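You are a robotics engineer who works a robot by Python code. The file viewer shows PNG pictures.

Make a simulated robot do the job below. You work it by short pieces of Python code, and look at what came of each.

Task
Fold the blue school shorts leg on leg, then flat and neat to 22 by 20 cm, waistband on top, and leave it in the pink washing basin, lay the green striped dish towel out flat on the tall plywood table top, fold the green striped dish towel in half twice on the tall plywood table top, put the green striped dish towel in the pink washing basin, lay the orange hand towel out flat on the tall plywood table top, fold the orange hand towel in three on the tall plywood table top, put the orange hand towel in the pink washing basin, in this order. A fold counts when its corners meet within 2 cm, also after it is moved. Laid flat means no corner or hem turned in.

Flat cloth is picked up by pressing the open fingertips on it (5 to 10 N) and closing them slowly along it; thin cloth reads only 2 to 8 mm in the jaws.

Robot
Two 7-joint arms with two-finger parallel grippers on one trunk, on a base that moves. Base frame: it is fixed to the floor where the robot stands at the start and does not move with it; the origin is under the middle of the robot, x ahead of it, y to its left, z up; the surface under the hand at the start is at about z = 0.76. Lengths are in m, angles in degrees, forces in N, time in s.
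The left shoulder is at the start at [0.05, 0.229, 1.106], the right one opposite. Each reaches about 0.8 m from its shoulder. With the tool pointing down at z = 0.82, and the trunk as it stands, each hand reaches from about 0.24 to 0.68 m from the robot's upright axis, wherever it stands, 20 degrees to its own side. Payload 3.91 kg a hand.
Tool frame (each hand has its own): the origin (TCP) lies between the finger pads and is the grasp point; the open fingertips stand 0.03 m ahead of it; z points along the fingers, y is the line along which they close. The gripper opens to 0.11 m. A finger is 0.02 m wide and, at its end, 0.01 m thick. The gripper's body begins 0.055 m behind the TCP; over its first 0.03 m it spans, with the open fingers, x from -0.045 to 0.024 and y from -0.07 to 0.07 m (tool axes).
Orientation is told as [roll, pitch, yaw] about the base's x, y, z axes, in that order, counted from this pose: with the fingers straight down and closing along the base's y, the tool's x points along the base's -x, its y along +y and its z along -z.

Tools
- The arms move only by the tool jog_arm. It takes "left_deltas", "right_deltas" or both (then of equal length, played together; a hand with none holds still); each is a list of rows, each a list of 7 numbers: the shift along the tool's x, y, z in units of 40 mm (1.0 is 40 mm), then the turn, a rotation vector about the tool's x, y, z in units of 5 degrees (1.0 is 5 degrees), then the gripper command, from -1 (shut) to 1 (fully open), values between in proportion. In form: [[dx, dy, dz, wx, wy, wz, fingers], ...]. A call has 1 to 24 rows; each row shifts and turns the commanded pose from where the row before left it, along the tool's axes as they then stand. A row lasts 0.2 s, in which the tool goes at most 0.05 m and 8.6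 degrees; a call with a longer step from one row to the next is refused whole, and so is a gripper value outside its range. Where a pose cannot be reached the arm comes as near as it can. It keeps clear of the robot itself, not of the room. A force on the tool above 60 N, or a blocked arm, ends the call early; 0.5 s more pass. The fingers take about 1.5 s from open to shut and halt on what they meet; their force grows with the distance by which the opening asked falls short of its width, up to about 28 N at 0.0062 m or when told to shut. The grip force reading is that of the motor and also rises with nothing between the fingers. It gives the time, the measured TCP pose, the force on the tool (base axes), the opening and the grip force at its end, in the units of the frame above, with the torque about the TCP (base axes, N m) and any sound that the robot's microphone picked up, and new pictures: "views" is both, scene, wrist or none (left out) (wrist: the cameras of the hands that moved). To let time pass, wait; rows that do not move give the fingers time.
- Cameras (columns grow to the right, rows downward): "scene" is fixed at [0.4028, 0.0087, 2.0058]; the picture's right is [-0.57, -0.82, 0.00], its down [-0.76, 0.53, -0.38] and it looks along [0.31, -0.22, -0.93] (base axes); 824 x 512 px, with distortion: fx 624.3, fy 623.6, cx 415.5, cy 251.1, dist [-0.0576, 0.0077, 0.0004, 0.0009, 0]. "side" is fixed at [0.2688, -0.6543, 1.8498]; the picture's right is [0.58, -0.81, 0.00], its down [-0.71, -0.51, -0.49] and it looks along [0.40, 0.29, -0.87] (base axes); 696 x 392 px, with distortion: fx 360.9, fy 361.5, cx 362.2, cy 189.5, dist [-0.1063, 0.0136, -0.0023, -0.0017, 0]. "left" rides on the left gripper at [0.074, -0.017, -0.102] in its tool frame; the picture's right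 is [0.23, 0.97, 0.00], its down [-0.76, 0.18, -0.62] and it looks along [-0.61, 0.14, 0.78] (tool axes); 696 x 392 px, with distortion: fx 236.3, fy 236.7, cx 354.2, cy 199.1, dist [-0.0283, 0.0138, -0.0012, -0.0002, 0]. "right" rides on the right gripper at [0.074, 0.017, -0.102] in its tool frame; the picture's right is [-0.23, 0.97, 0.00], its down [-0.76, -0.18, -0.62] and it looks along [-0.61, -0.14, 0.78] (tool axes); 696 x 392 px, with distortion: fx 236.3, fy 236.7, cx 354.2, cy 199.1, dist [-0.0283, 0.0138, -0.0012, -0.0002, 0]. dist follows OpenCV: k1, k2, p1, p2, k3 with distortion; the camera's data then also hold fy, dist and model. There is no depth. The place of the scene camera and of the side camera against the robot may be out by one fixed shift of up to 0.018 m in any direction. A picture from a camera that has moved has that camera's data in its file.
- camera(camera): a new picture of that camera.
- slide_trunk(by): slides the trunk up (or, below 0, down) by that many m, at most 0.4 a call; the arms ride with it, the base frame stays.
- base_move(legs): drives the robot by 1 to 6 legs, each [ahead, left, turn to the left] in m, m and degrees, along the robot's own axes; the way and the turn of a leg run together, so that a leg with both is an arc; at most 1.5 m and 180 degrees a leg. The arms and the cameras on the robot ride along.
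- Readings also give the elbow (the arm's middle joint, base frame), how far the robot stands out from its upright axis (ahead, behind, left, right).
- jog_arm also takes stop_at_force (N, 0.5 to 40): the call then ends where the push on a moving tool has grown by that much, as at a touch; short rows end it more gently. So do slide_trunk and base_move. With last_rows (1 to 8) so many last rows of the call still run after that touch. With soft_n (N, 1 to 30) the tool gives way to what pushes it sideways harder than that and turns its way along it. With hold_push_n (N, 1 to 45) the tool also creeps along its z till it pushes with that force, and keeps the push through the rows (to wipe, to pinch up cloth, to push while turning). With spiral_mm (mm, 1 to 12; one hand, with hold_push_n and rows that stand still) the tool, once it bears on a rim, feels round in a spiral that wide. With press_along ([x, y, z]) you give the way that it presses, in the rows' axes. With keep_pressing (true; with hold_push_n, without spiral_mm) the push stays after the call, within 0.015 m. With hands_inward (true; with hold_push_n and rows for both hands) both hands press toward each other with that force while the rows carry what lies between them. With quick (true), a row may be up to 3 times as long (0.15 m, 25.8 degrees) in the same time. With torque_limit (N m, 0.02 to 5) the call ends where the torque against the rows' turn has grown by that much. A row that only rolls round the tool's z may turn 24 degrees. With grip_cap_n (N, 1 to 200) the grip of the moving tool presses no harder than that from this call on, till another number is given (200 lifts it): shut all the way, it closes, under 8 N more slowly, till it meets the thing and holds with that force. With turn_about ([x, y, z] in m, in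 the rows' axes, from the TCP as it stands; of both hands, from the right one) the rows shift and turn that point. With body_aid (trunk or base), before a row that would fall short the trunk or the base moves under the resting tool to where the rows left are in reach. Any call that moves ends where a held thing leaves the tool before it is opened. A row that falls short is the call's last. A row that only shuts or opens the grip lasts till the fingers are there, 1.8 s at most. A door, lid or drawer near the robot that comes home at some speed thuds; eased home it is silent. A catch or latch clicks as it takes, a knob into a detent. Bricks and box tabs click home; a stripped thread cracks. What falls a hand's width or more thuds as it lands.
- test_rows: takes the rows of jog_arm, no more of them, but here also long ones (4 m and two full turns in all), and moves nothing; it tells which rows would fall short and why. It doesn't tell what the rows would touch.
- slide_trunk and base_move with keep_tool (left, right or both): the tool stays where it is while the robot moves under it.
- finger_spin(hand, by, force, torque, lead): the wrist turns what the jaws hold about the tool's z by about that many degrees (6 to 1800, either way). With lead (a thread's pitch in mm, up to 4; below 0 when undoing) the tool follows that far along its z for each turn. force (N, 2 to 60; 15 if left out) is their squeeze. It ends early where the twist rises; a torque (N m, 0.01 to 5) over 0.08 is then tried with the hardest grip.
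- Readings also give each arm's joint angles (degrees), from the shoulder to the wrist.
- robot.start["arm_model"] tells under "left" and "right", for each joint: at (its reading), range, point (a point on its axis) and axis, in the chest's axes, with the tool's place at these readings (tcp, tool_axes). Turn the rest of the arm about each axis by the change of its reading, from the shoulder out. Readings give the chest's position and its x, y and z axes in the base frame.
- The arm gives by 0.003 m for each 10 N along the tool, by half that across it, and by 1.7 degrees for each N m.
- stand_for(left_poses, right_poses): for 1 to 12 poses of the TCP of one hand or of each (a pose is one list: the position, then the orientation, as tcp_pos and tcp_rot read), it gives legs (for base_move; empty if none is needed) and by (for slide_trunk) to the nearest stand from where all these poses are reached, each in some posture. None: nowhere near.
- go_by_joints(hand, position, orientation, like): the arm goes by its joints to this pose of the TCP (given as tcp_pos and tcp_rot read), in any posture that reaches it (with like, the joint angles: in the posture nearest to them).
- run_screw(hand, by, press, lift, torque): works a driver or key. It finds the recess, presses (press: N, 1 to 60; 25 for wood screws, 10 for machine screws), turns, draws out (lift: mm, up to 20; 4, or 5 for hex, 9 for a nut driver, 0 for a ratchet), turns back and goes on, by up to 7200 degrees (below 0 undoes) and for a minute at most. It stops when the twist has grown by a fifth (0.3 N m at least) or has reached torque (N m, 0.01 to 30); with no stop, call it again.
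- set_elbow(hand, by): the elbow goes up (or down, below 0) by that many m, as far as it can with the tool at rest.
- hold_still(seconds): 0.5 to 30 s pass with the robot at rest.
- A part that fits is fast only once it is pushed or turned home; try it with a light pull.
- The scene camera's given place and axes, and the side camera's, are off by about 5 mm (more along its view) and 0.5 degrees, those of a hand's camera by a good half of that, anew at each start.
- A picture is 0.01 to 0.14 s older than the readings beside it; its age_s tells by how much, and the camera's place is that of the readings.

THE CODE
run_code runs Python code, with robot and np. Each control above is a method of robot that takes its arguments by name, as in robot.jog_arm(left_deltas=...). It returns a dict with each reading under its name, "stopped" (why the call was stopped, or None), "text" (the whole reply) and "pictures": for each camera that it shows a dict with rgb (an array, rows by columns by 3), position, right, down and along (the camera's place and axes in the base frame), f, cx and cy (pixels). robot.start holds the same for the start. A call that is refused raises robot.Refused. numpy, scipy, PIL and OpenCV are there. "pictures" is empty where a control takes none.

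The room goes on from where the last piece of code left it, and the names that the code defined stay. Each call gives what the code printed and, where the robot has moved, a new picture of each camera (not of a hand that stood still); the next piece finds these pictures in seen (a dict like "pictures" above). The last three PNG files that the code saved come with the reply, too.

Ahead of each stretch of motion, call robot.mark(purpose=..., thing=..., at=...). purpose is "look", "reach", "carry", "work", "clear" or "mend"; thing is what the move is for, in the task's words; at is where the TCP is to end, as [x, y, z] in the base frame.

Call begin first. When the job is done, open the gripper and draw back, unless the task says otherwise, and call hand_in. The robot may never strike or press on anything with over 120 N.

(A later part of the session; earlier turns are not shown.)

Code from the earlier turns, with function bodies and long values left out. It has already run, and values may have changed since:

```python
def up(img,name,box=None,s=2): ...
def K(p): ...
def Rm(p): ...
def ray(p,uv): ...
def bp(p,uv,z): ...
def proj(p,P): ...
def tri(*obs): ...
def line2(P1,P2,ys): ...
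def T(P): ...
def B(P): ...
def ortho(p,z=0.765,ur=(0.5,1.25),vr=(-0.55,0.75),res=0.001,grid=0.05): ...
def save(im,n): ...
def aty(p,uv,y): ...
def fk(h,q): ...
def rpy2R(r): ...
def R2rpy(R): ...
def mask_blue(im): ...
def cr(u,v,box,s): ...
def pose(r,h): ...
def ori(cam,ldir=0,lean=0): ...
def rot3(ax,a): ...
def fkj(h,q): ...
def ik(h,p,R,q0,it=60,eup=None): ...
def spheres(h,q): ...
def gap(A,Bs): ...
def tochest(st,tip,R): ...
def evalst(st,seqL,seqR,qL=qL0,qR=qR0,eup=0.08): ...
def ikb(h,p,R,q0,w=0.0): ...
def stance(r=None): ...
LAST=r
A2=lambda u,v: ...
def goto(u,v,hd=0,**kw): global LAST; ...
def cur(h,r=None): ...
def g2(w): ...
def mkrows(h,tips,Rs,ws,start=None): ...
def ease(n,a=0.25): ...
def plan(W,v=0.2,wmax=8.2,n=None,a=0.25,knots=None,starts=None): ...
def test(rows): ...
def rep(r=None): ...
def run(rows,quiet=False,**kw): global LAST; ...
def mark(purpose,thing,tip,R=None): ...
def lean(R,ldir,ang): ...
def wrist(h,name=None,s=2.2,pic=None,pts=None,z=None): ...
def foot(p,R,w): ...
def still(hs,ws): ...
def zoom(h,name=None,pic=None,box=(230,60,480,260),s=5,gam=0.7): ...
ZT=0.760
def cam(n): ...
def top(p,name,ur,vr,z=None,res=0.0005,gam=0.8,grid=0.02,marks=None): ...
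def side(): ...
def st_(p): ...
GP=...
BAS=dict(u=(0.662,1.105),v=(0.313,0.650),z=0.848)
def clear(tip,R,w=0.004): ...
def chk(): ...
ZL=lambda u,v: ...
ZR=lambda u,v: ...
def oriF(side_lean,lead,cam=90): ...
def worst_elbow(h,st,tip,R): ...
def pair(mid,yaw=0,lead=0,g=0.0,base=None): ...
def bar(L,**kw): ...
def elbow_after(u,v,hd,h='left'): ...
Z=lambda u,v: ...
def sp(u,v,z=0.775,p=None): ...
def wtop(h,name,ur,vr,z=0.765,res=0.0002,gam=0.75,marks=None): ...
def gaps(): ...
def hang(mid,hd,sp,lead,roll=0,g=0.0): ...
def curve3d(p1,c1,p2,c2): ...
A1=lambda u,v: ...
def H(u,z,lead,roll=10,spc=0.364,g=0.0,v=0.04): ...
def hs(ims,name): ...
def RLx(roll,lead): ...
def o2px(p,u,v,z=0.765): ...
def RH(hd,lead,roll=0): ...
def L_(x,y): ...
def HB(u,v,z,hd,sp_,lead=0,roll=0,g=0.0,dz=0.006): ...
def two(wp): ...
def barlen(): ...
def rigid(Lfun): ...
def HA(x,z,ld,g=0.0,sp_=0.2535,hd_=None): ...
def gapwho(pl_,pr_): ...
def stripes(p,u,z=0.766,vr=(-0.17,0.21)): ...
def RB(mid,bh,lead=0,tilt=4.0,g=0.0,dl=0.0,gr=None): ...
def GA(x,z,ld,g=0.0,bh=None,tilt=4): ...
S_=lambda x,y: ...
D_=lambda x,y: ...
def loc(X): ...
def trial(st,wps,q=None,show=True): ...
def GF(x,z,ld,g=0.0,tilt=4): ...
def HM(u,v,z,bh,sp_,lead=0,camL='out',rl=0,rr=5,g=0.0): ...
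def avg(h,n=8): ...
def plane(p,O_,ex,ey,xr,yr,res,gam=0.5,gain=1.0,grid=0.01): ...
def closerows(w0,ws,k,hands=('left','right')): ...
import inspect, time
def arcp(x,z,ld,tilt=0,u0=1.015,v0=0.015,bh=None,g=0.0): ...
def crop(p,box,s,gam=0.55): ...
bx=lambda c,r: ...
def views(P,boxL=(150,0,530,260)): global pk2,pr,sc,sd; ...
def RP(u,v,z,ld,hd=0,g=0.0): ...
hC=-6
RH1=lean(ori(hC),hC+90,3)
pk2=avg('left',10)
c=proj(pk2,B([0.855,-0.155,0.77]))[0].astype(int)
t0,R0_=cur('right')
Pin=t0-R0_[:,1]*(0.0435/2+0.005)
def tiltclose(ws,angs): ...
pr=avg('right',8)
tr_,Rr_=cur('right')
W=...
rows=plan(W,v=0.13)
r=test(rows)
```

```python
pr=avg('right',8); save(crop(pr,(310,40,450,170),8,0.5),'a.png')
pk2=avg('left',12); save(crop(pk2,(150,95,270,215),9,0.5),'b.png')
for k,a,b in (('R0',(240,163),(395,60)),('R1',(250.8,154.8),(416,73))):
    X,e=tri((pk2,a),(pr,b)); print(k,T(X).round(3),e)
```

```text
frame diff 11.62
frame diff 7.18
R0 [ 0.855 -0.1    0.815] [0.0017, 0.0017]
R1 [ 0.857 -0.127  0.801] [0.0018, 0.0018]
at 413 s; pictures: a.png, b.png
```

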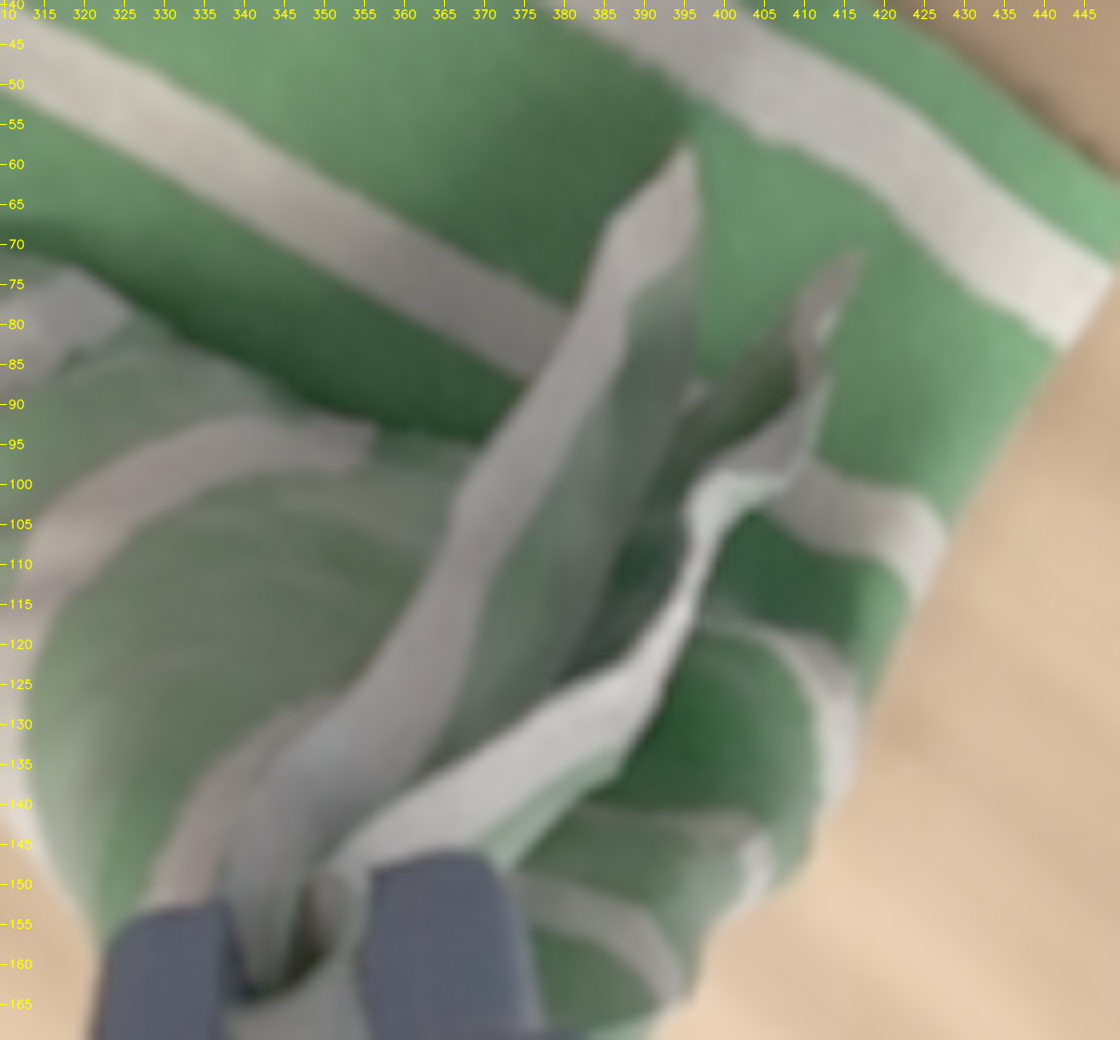

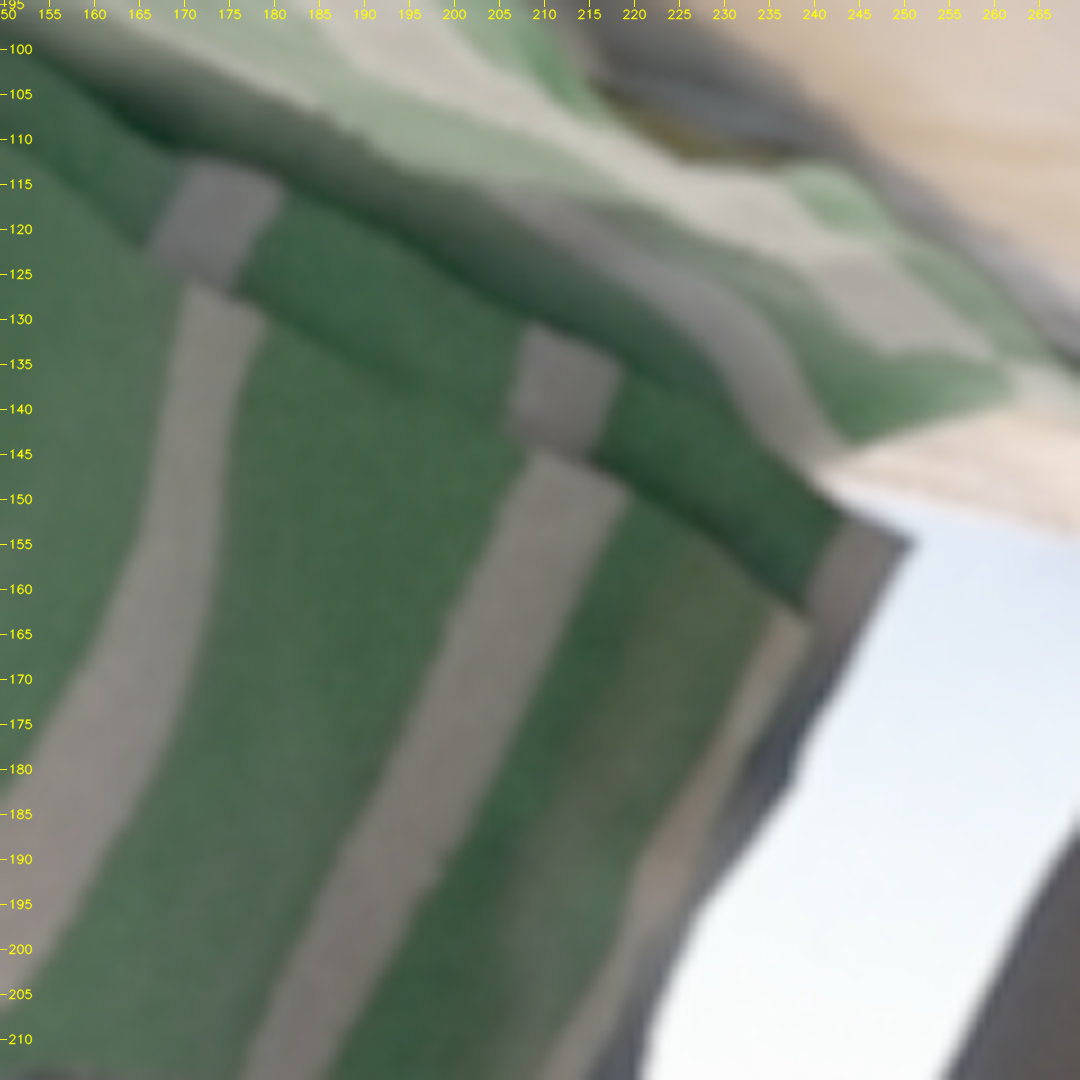

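```python
WR=[([0.785,-0.11,1.06],lean(ori(72),-90,22),0),([0.765,-0.10,1.135],lean(ori(112),-90,30),0)]
WL=[([0.93,0.10,0.88],ori(88,88,66),0.06),([0.79,0.135,0.965],ori(90,90,82),0.06)]
rows=plan({'left':WL,'right':WR},v=0.13); r=test(rows); gaps(); chk()
```

```text
12 rows: every row is in reach
gap min 0.265 ik err 0.0 end q [ 36.  60. -42. 107. -37.  56. 101.] [ 92.  43. -50. 104. -64. 102. -40.]
left body over table 0.04 to basin 0.033 top 1.049
right body over table 0.283 to basin 0.44 top 1.381
at 413 s; pictures: scene, side
```

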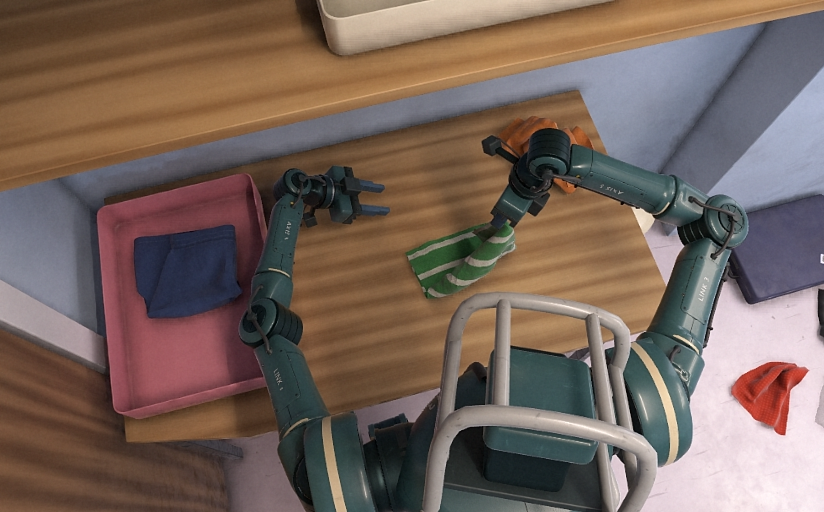

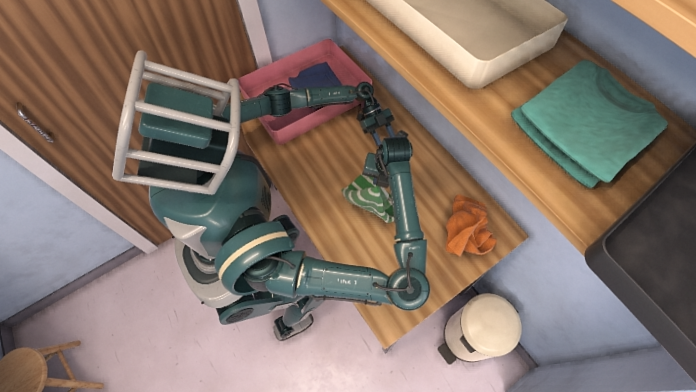

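```python
WR=[([0.775,-0.11,1.06],lean(ori(72),-90,22),0),([0.745,-0.10,1.13],lean(ori(112),-90,30),0)]
WL=[([0.93,0.09,0.89],ori(88,88,66),0.06),([0.78,0.125,0.965],ori(90,90,80),0.06)]
rows=plan({'left':WL,'right':WR},v=0.13); r=test(rows); chk()
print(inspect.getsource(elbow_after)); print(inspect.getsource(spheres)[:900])
tips,Rr,ws=plan.tr['right']; P=np.vstack([t+GP@R.T for t,R in zip(tips,Rr)]); print('max u above 1.31:',P[P[:,2]>1.31][:,0].max())
```

```text
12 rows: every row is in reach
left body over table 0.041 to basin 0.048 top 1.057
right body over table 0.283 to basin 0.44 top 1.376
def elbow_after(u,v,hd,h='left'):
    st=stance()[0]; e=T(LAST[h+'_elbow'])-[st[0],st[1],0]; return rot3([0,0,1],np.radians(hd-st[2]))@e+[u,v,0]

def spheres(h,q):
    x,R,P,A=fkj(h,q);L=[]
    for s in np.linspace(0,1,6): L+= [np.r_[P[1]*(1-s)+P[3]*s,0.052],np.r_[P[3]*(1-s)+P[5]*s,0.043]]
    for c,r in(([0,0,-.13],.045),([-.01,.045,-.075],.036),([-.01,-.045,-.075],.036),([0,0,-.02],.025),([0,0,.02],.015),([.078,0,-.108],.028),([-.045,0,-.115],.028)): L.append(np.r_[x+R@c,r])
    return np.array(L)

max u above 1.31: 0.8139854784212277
at 413 s; pictures: scene, side
```

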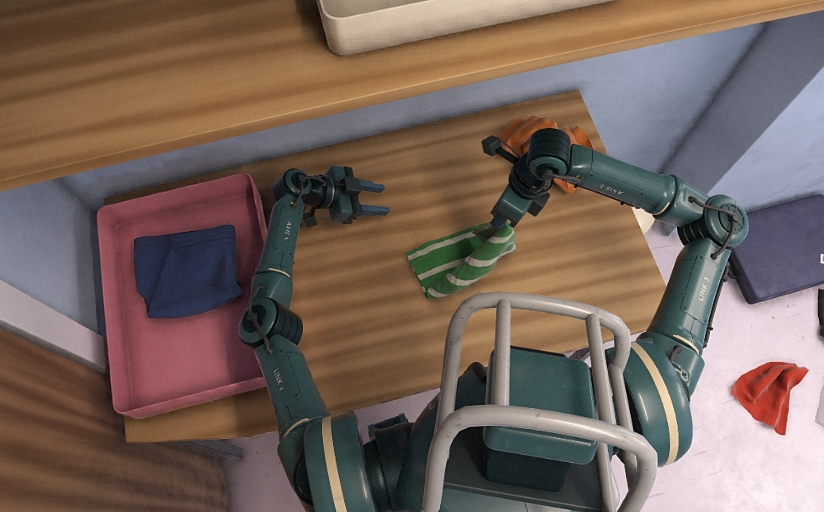

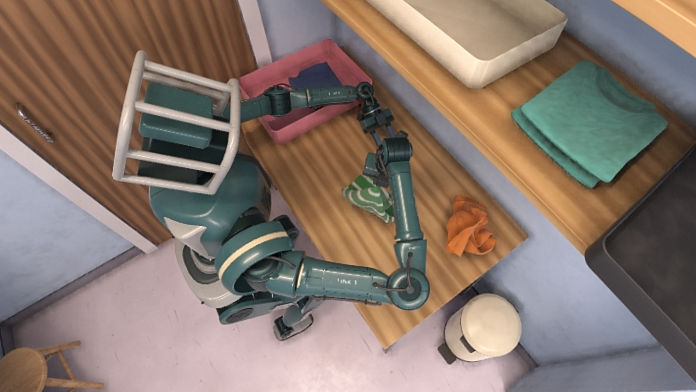

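```python
def links(h):
    st=stance()[0]; q=np.array(LAST[h+'_joint angles']); Rz=rot3([0,0,1],np.radians(st[2])); lo=9; vm=-9; ta=9; sh=9
    for t,R in list(zip(*plan.tr[h][:2]))[::2]+[(plan.tr[h][0][-1],plan.tr[h][1][-1])]:
        q,e=ikb(h,*tochest(st,t,R),q); S=spheres(h,q)[:12]; P=S[:,:3]@Rz.T+[st[0],st[1],st[3]]
        du=np.maximum(np.maximum(BAS['u'][0]-P[:,0],P[:,0]-BAS['u'][1]),0); dv=np.maximum(np.maximum(BAS['v'][0]-P[:,1],P[:,1]-BAS['v'][1]),0)
        lo=min(lo,(np.sqrt(du**2+dv**2+np.maximum(P[:,2]-BAS['z'],0)**2)-S[:,3]).min()); vm=max(vm,P[:,1].max())
        ta=min(ta,(np.hypot(np.maximum(0.575-P[:,0],0),np.maximum(P[:,2]-ZT,0))-S[:,3]).min()); sh=min(sh,(np.hypot(np.maximum(0.83-P[:,0],0),np.maximum(1.35-P[:,2],0))-S[:,3]).min())
    print(h,'links to basin %.3f table %.3f shelf %.3f vmax %.2f'%(lo,ta,sh,vm)); return min(lo,ta,sh)
ok=min(links('left'),links('right'))
if ok>0.02:
    mark('mend','green striped dish towel',WR[-1][0],WR[-1][1]); run(rows)
    views([0.76,-0.06,0.94],(150,0,560,260))
```

```text
left links to basin 0.070 table 0.132 shelf 0.304 vmax 0.51
right links to basin 0.555 table 0.288 shelf 0.045 vmax -0.17
left tip [0.78   0.1258 0.9652] z [-0.   -0.98 -0.17] x [-0.    0.17 -0.98] w 0.0598 gf 0.0 F [-1.3  0.1  0.9] q [36, 61, -43, 110, -39, 54, 104] elb [0.53 0.51 0.98]
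right tip [ 0.7449 -0.0993  1.1297] z [-0.    0.5  -0.87] x [-0.37  0.8   0.47] w 0.0041 gf 10.1 F [ 1.  -0.2  0.8] q [92, 46, -50, 109, -62, 100, -37] elb [ 0.65 -0.42  1.13]
stance [ 0.3738  0.0199 -0.0136  1.1056] t 416.0 stopped None
["left joints allow a turn about the tool's z of: [300.0, -80.0]", "right joints allow a turn about the tool's z of: [220.0, -140.0]"]
frame diff 1.6
frame diff 5.89
at 419 s; pictures: scene, right, left, side, a.png, b.png
```

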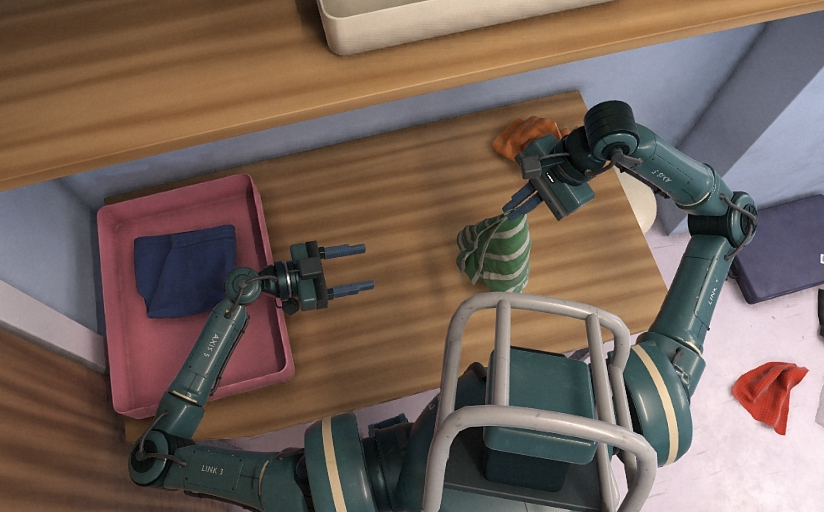

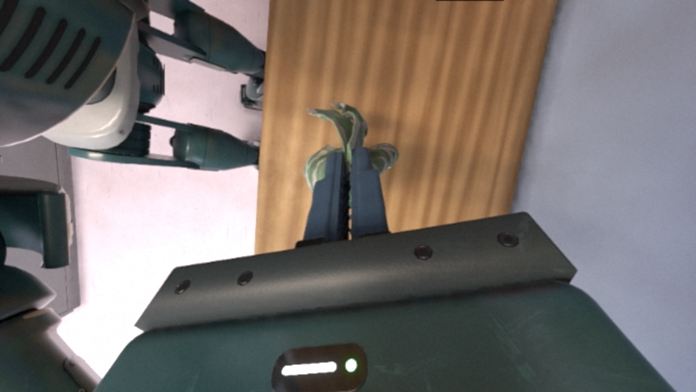

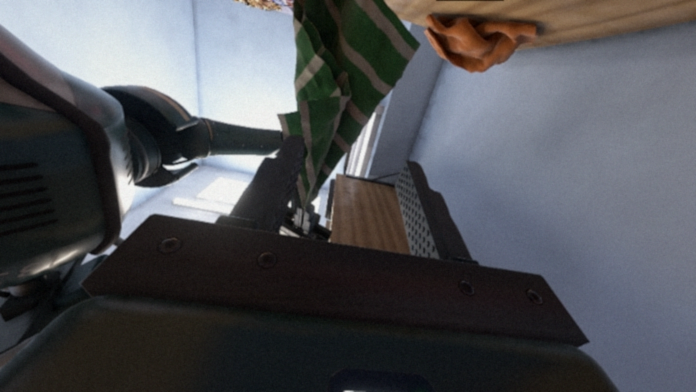

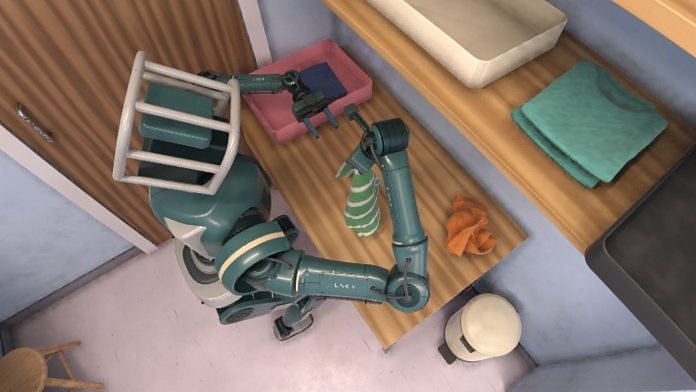

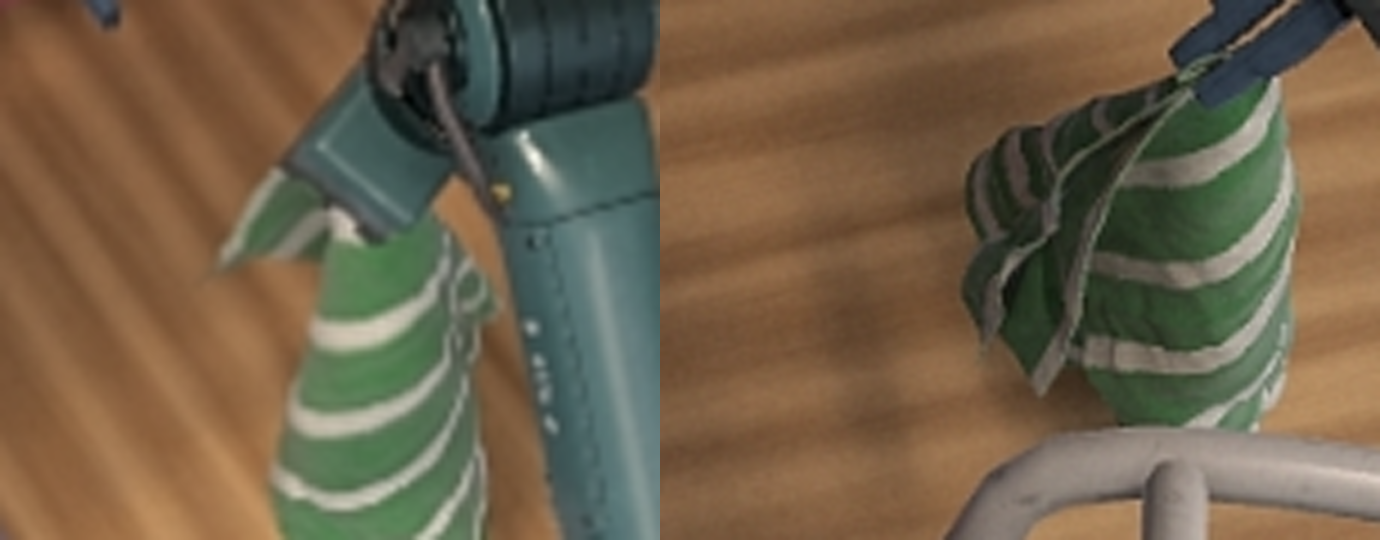

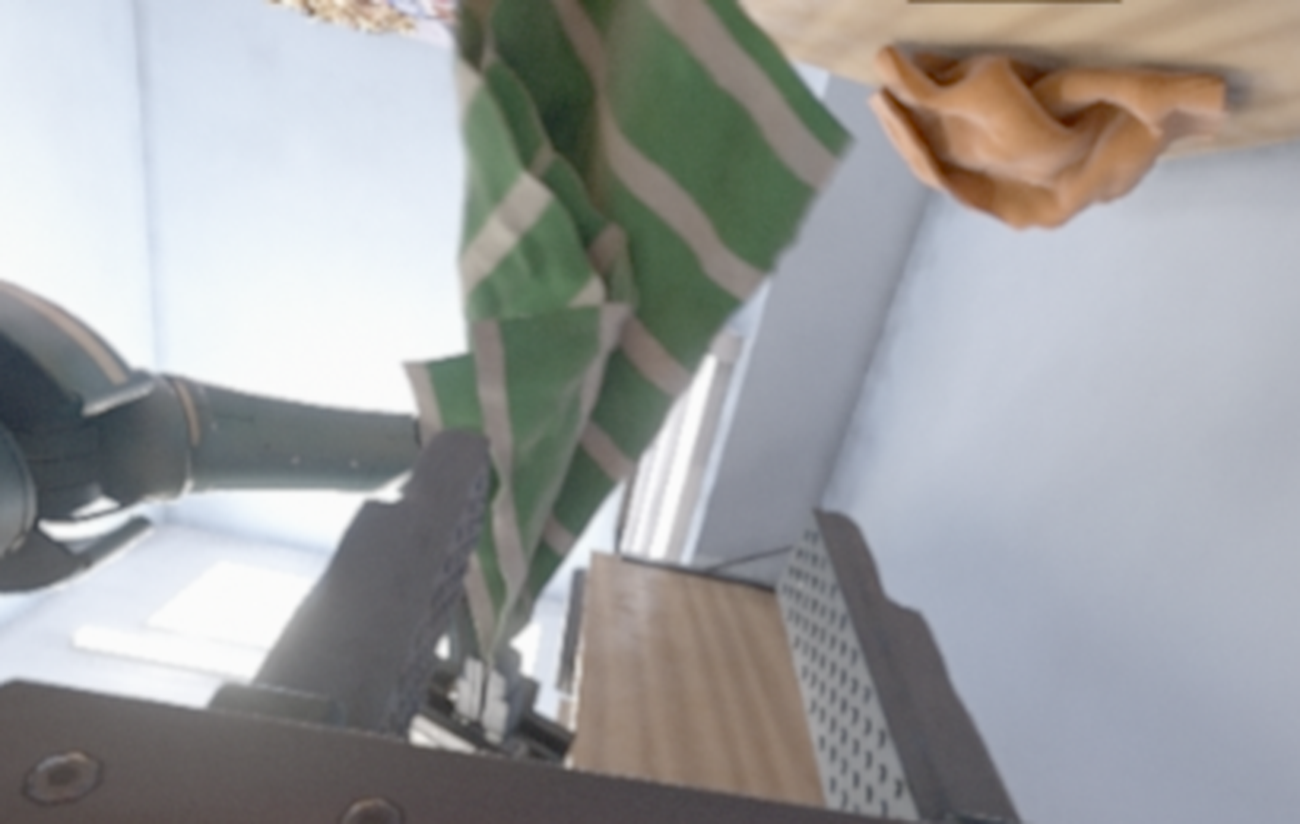

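```python
sc=avg('scene',4); pk2=avg('left',16); pr=avg('right',6)
save(crop(sc,(450,200,520,295),12,0.7),'a.png'); save(crop(pk2,(270,70,365,165),12,0.45),'b.png'); save(crop(pr,(298,92,378,162),13,0.7),'c.png')
cs=proj(sc,B([0.76,-0.06,0.94]))[0].astype(int)-[80,60]
for k,a,b in (('R0',(150+405/3.17,362/3.17),cs+[(1040-660)/4.5,395/4.5]),('R1',(150+475/3.17,320/3.17),cs+[(983-660)/4.5,355/4.5])):
    X,e=tri((pk2,a),(sc,b)); print(k,T(X).round(3),e,np.round(a),np.round(b),proj(pr,X).round())
```

```text
frame diff 1.63
frame diff 2.36
frame diff 5.75
R0 [ 0.694 -0.043  0.983] [0.0004, 0.0004] [278. 114.] [473. 285.] [[308. 110.]]
R1 [ 0.721 -0.03   0.96 ] [0.0015, 0.0015] [300. 101.] [461. 276.] [[333. 107.]]
at 419 s; pictures: a.png, b.png, c.png
```

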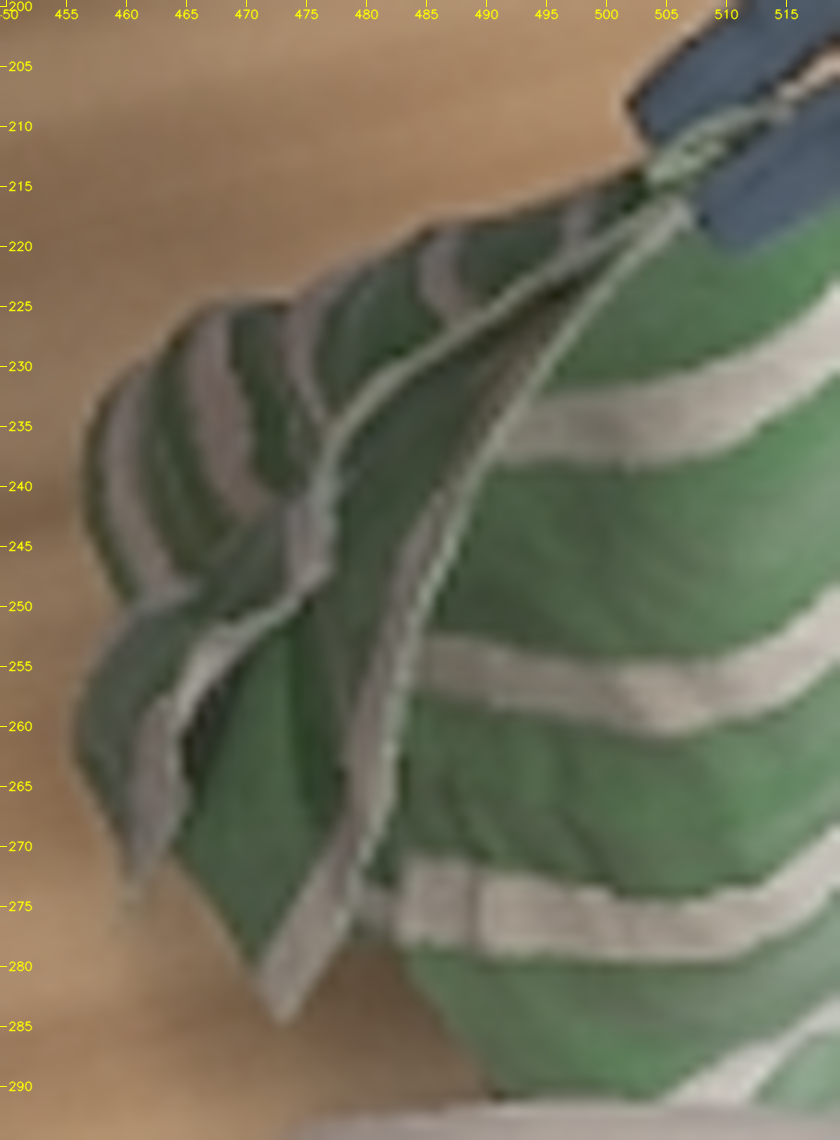

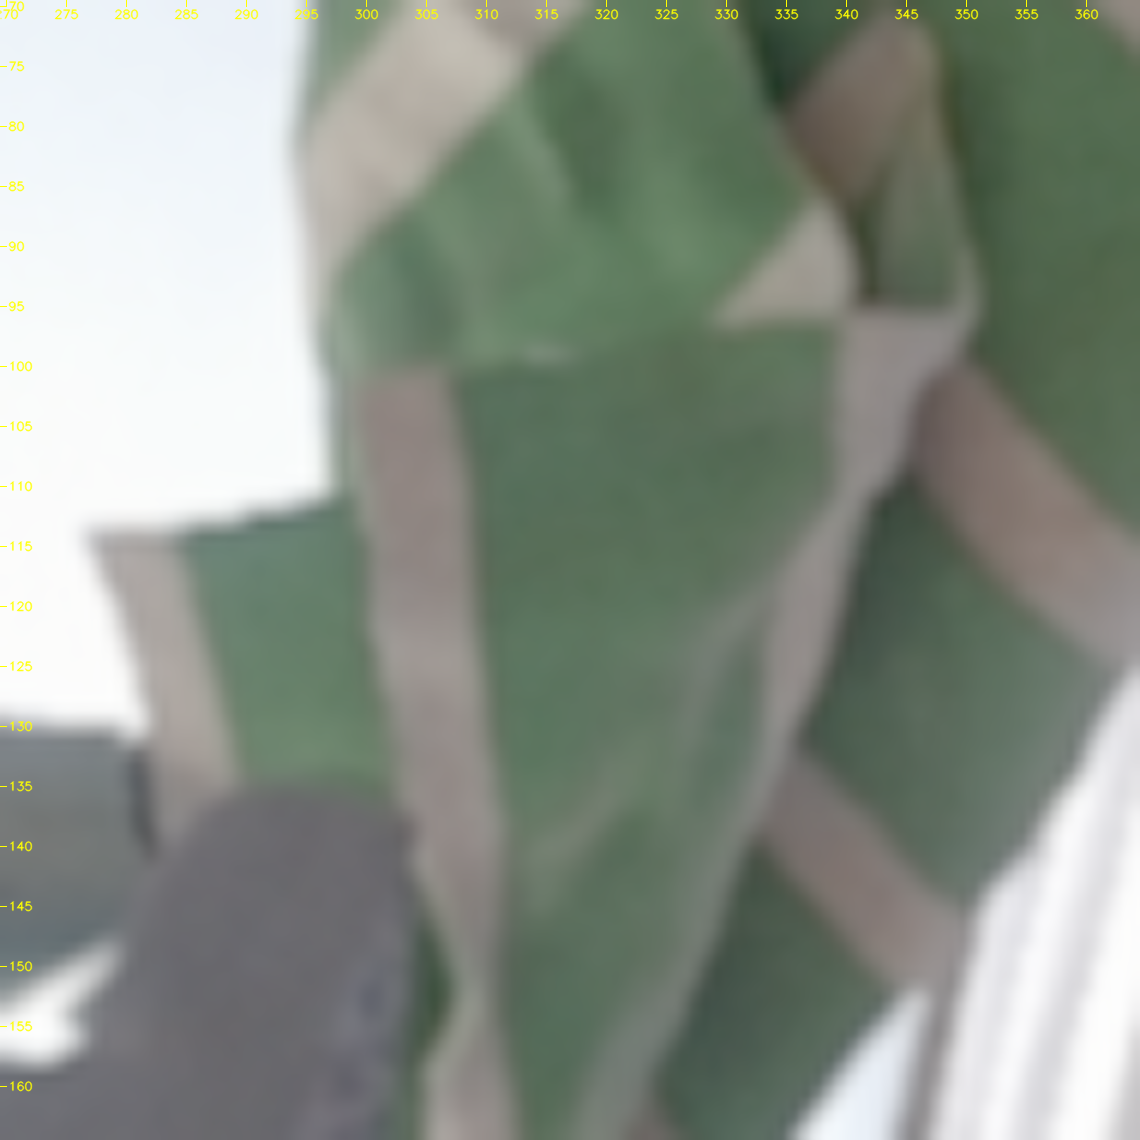

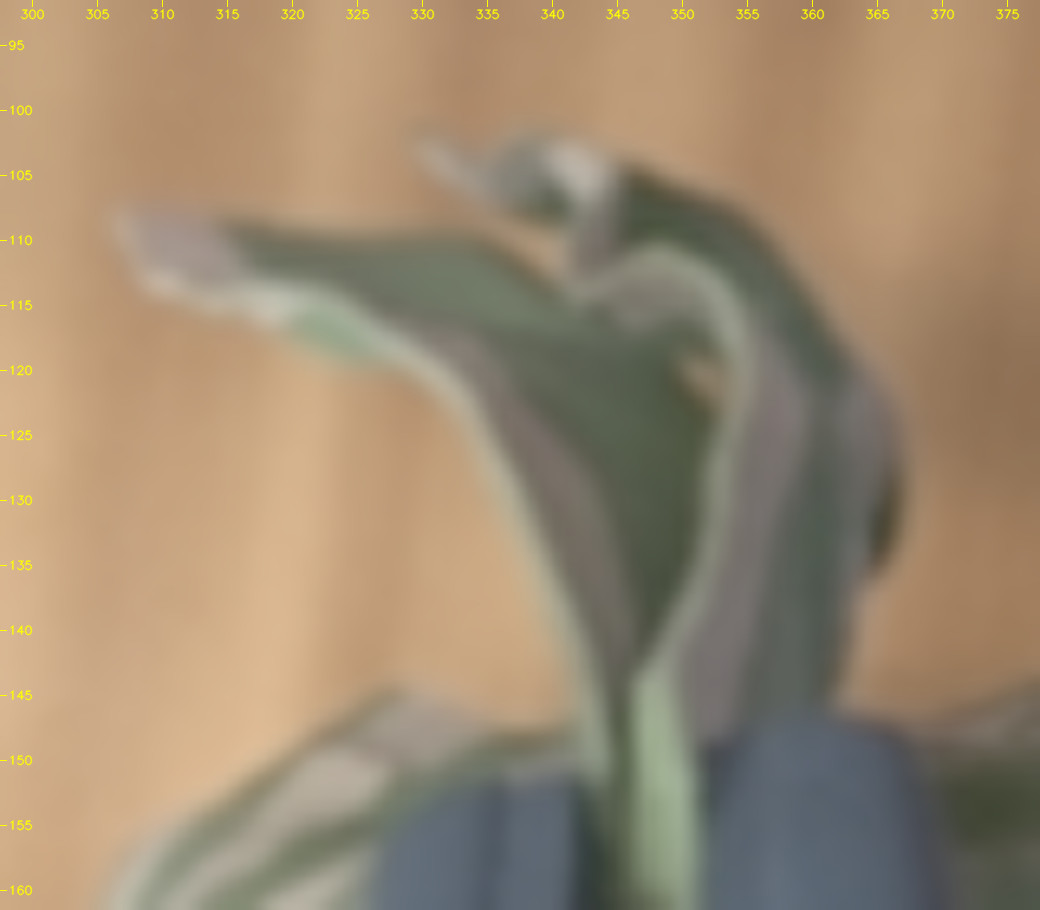

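```python
print(robot.start['arm_model']['right'].keys() if isinstance(robot.start['arm_model']['right'],dict) else '')
for z,ln in ((1.11,0),(1.09,0),(1.07,0),(1.10,6)):
    WR=[([0.755,-0.085,z],lean(ori(88),-90,ln),0)]
    rows=plan({'right':WR},v=0.08,wmax=5); r=test(rows); gaps()
    tips,Rr,ws=plan.tr['right']; P=np.vstack([t+GP@R.T for t,R in zip(tips,Rr)]); print(z,ln,'max u above 1.31:',P[P[:,2]>1.31][:,0].max().round(3)); links('right')
```

```text
dict_keys(['at', 'range', 'point', 'axis', 'slides', 'tcp', 'tool_axes'])
8 rows: every row is in reach
gap min 0.24 ik err 0.0 end q [ 36.  61. -43. 110. -39.  54. 104.] [111.  31. -73. 101. -65. 112. -10.]
1.11 0 max u above 1.31: 0.8
right links to basin 0.577 table 0.309 shelf 0.035 vmax -0.09
8 rows: every row is in reach
gap min 0.229 ik err 0.0 end q [ 36.  61. -43. 110. -39.  54. 104.] [107.  31. -72. 104. -68. 112.  -9.]
1.09 0 max u above 1.31: 0.8
right links to basin 0.567 table 0.309 shelf 0.042 vmax -0.09
8 rows: every row is in reach
gap min 0.219 ik err 0.0 end q [ 36.  61. -43. 110. -39.  54. 104.] [102.  31. -70. 106. -71. 112.  -8.]
1.07 0 max u above 1.31: 0.8
right links to basin 0.552 table 0.309 shelf 0.047 vmax -0.09
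7 rows: every row is in reach
gap min 0.235 ik err 0.0 end q [ 36.  61. -43. 110. -39.  54. 104.] [103.  33. -65. 104. -68. 112.  -9.]
1.1 6 max u above 1.31: 0.8
right links to basin 0.577 table 0.309 shelf 0.038 vmax -0.11
at 419 s; pictures: scene, side
```

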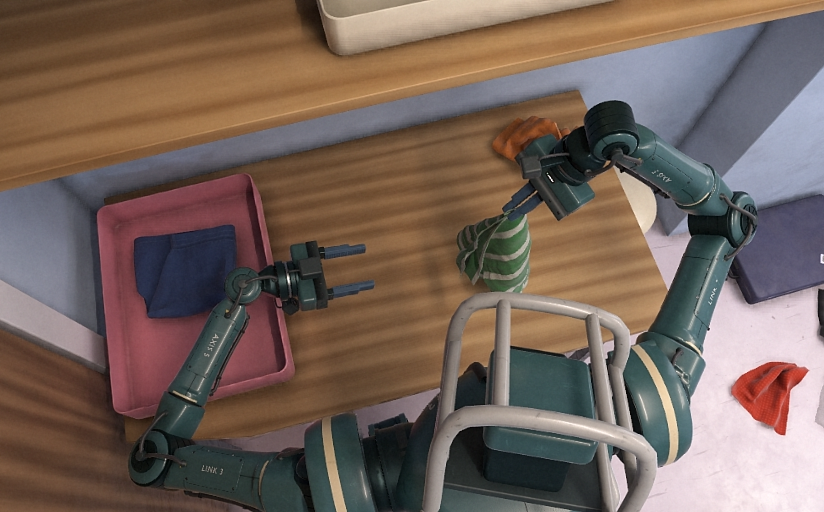

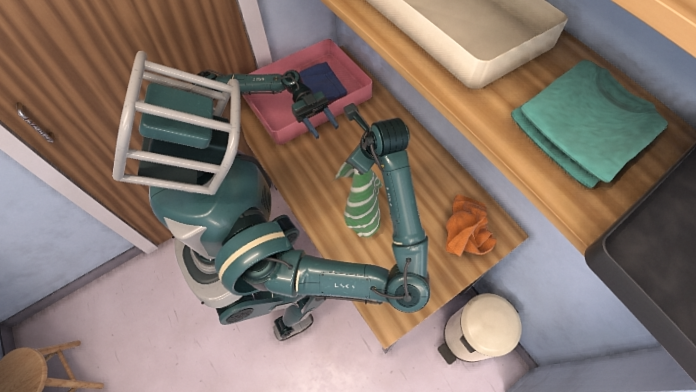

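```python
WR=[([0.745,-0.075,1.10],lean(ori(88),-90,2),0)]
rows=plan({'right':WR},v=0.08,wmax=5); r=test(rows)
if 'every row' in r['text'] and links('right')>0.03:
    mark('mend','green striped dish towel',WR[-1][0],WR[-1][1]); run(rows)
    time.sleep(1.5)
    sc=avg('scene',3); pk2=avg('left',12); pr=avg('right',6)
    c=proj(sc,B([0.745,-0.04,0.95]))[0].astype(int)
    save(crop(sc,(c[0]-45,c[1]-55,c[0]+45,c[1]+45),10,0.7),'a.png'); save(crop(pk2,(240,30,400,180),7,0.45),'b.png'); save(crop(pr,(290,75,400,165),10,0.7),'c.png')
```

```text
8 rows: every row is in reach
right links to basin 0.573 table 0.309 shelf 0.047 vmax -0.08
left tip [0.7802 0.1255 0.9649] z [-0.   -0.98 -0.17] x [-0.    0.17 -0.98] w 0.0598 gf 0.2 F [-1.4 -0.3  0.7] q [36, 60, -43, 110, -39, 54, 104] elb [0.53 0.51 0.98]
right tip [ 0.7454 -0.0757  1.1002] z [ 0.    0.04 -1.  ] x [0.03 1.   0.04] w 0.0041 gf 9.4 F [-0.   0.3 -0.5] q [117, 33, -82, 104, -61, 103, -11] elb [ 0.67 -0.36  1.23]
stance [ 0.3735  0.02   -0.0136  1.1067] t 421.3 stopped None
["right joints allow a turn about the tool's z of: [220.0, -160.0]"]
frame diff 1.63
frame diff 2.22
frame diff 5.58
at 422 s; pictures: scene, right, side, a.png, b.png, c.png
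```

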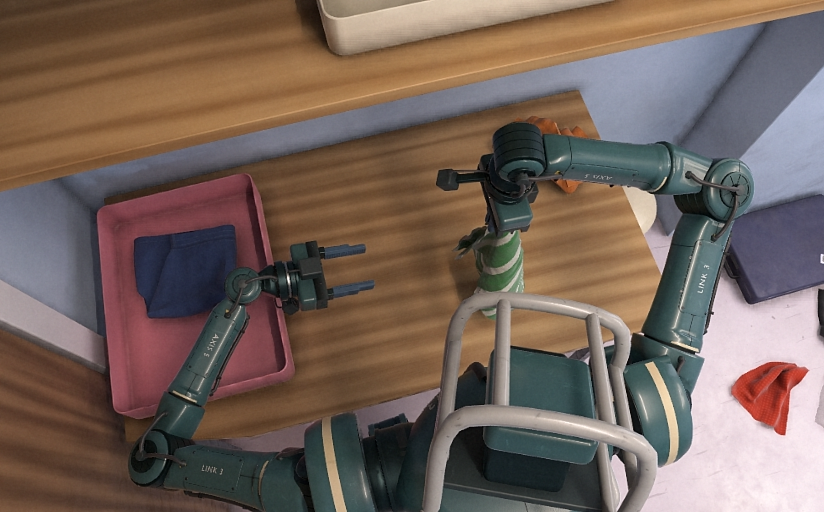

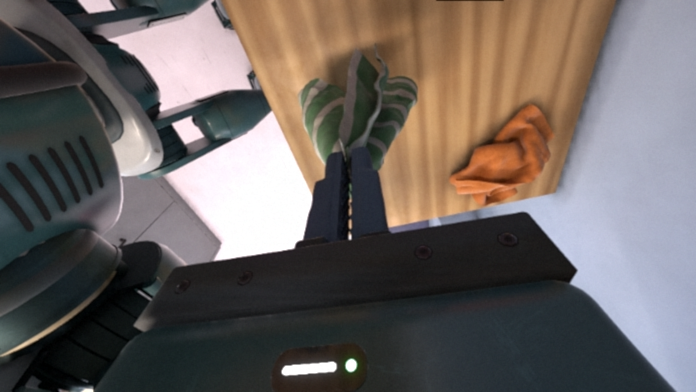

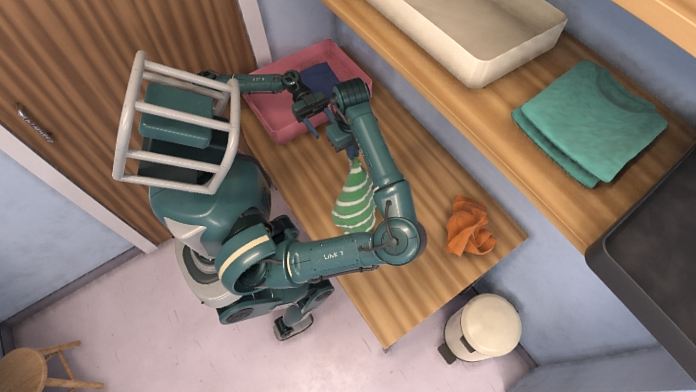

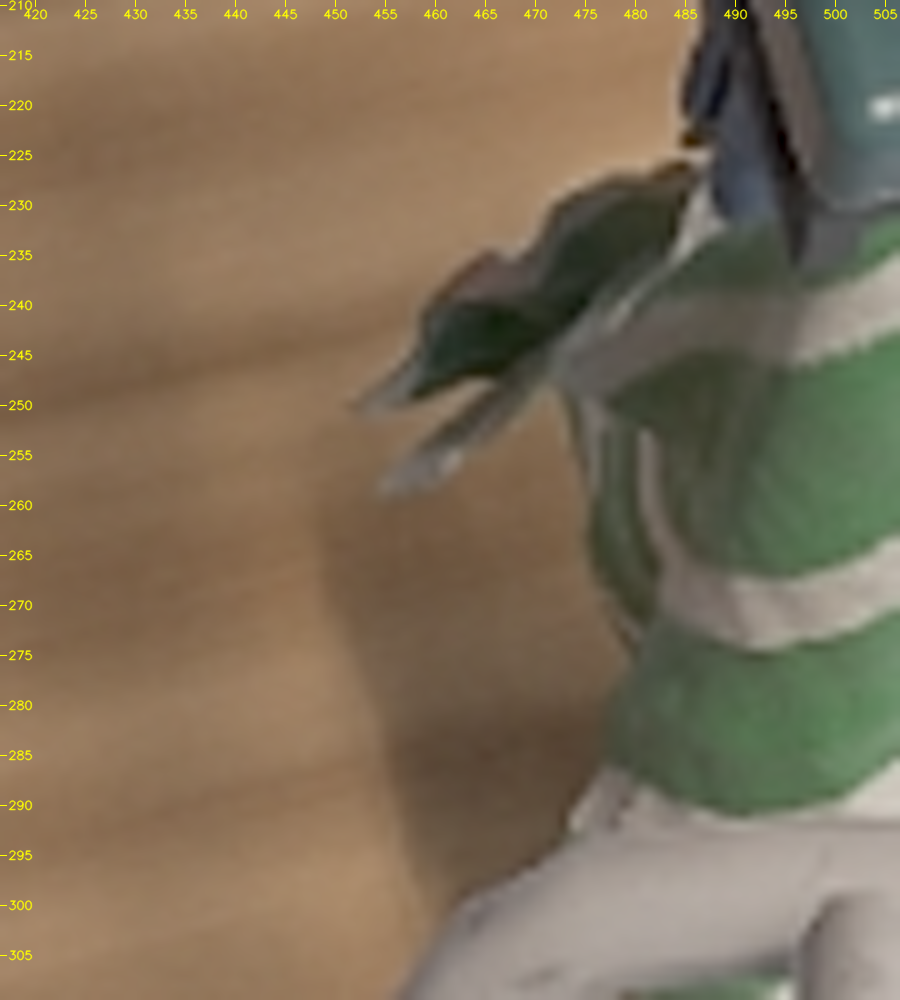

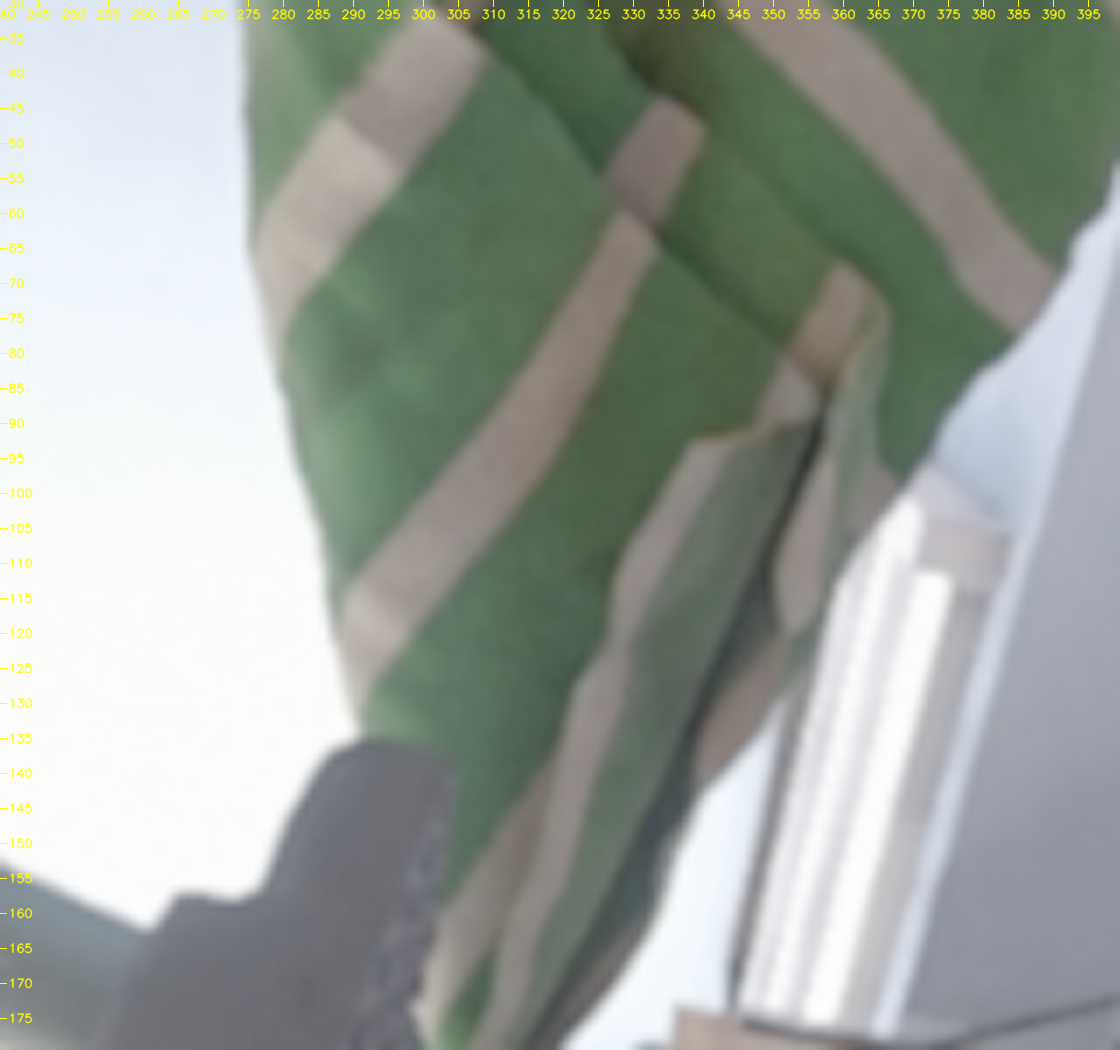

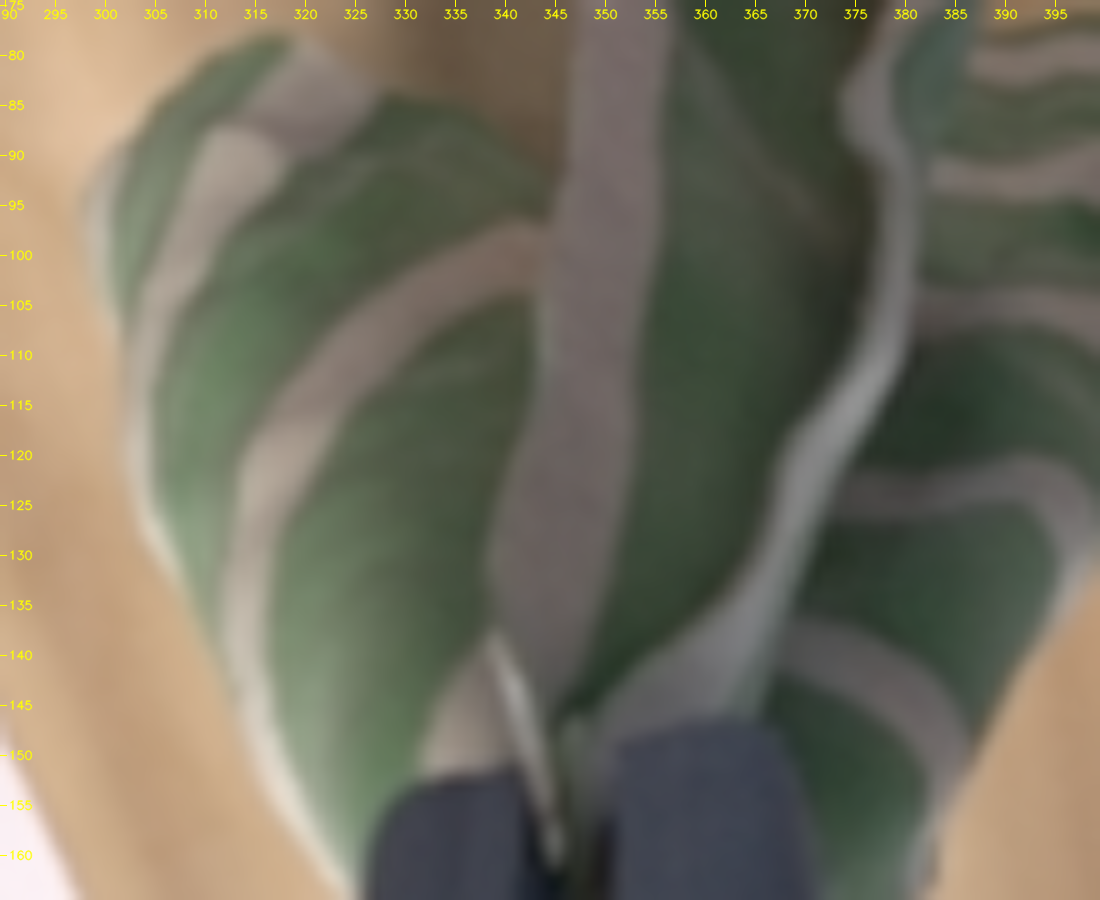

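```python
save(crop(pr,(335,30,405,100),14,0.6),'c.png'); save(crop(pk2,(325,55,380,125),15,0.4),'b.png')
for k,a,b,c in (('R0',(338,92.7),(454.5,258.5),(357,50)),('R1',(364.5,73.5),(452,250.5),(378,44))):
    X,e=tri((pk2,a),(sc,b)); X2,e2=tri((pk2,a),(pr,c)); print(k,T(X).round(4),e,proj(pr,X).round(1),'| L+R',T(X2).round(4),e2)
print(T(pk2['position']),T(pr['position']))
```

```text
R0 [ 0.7631 -0.032   0.9413] [0.0014, 0.0014] [[360.2  53.6]] | L+R [ 0.7612 -0.028   0.9405] [0.0007, 0.0007]
R1 [ 0.7891 -0.0364  0.9151] [0.0018, 0.0018] [[382.7  49.1]] | L+R [ 0.7859 -0.0301  0.9145] [0.001, 0.001]
[0.7634 0.2688 0.9161] [ 0.765  -0.0076  1.2359]
at 422 s; pictures: c.png, b.png
```

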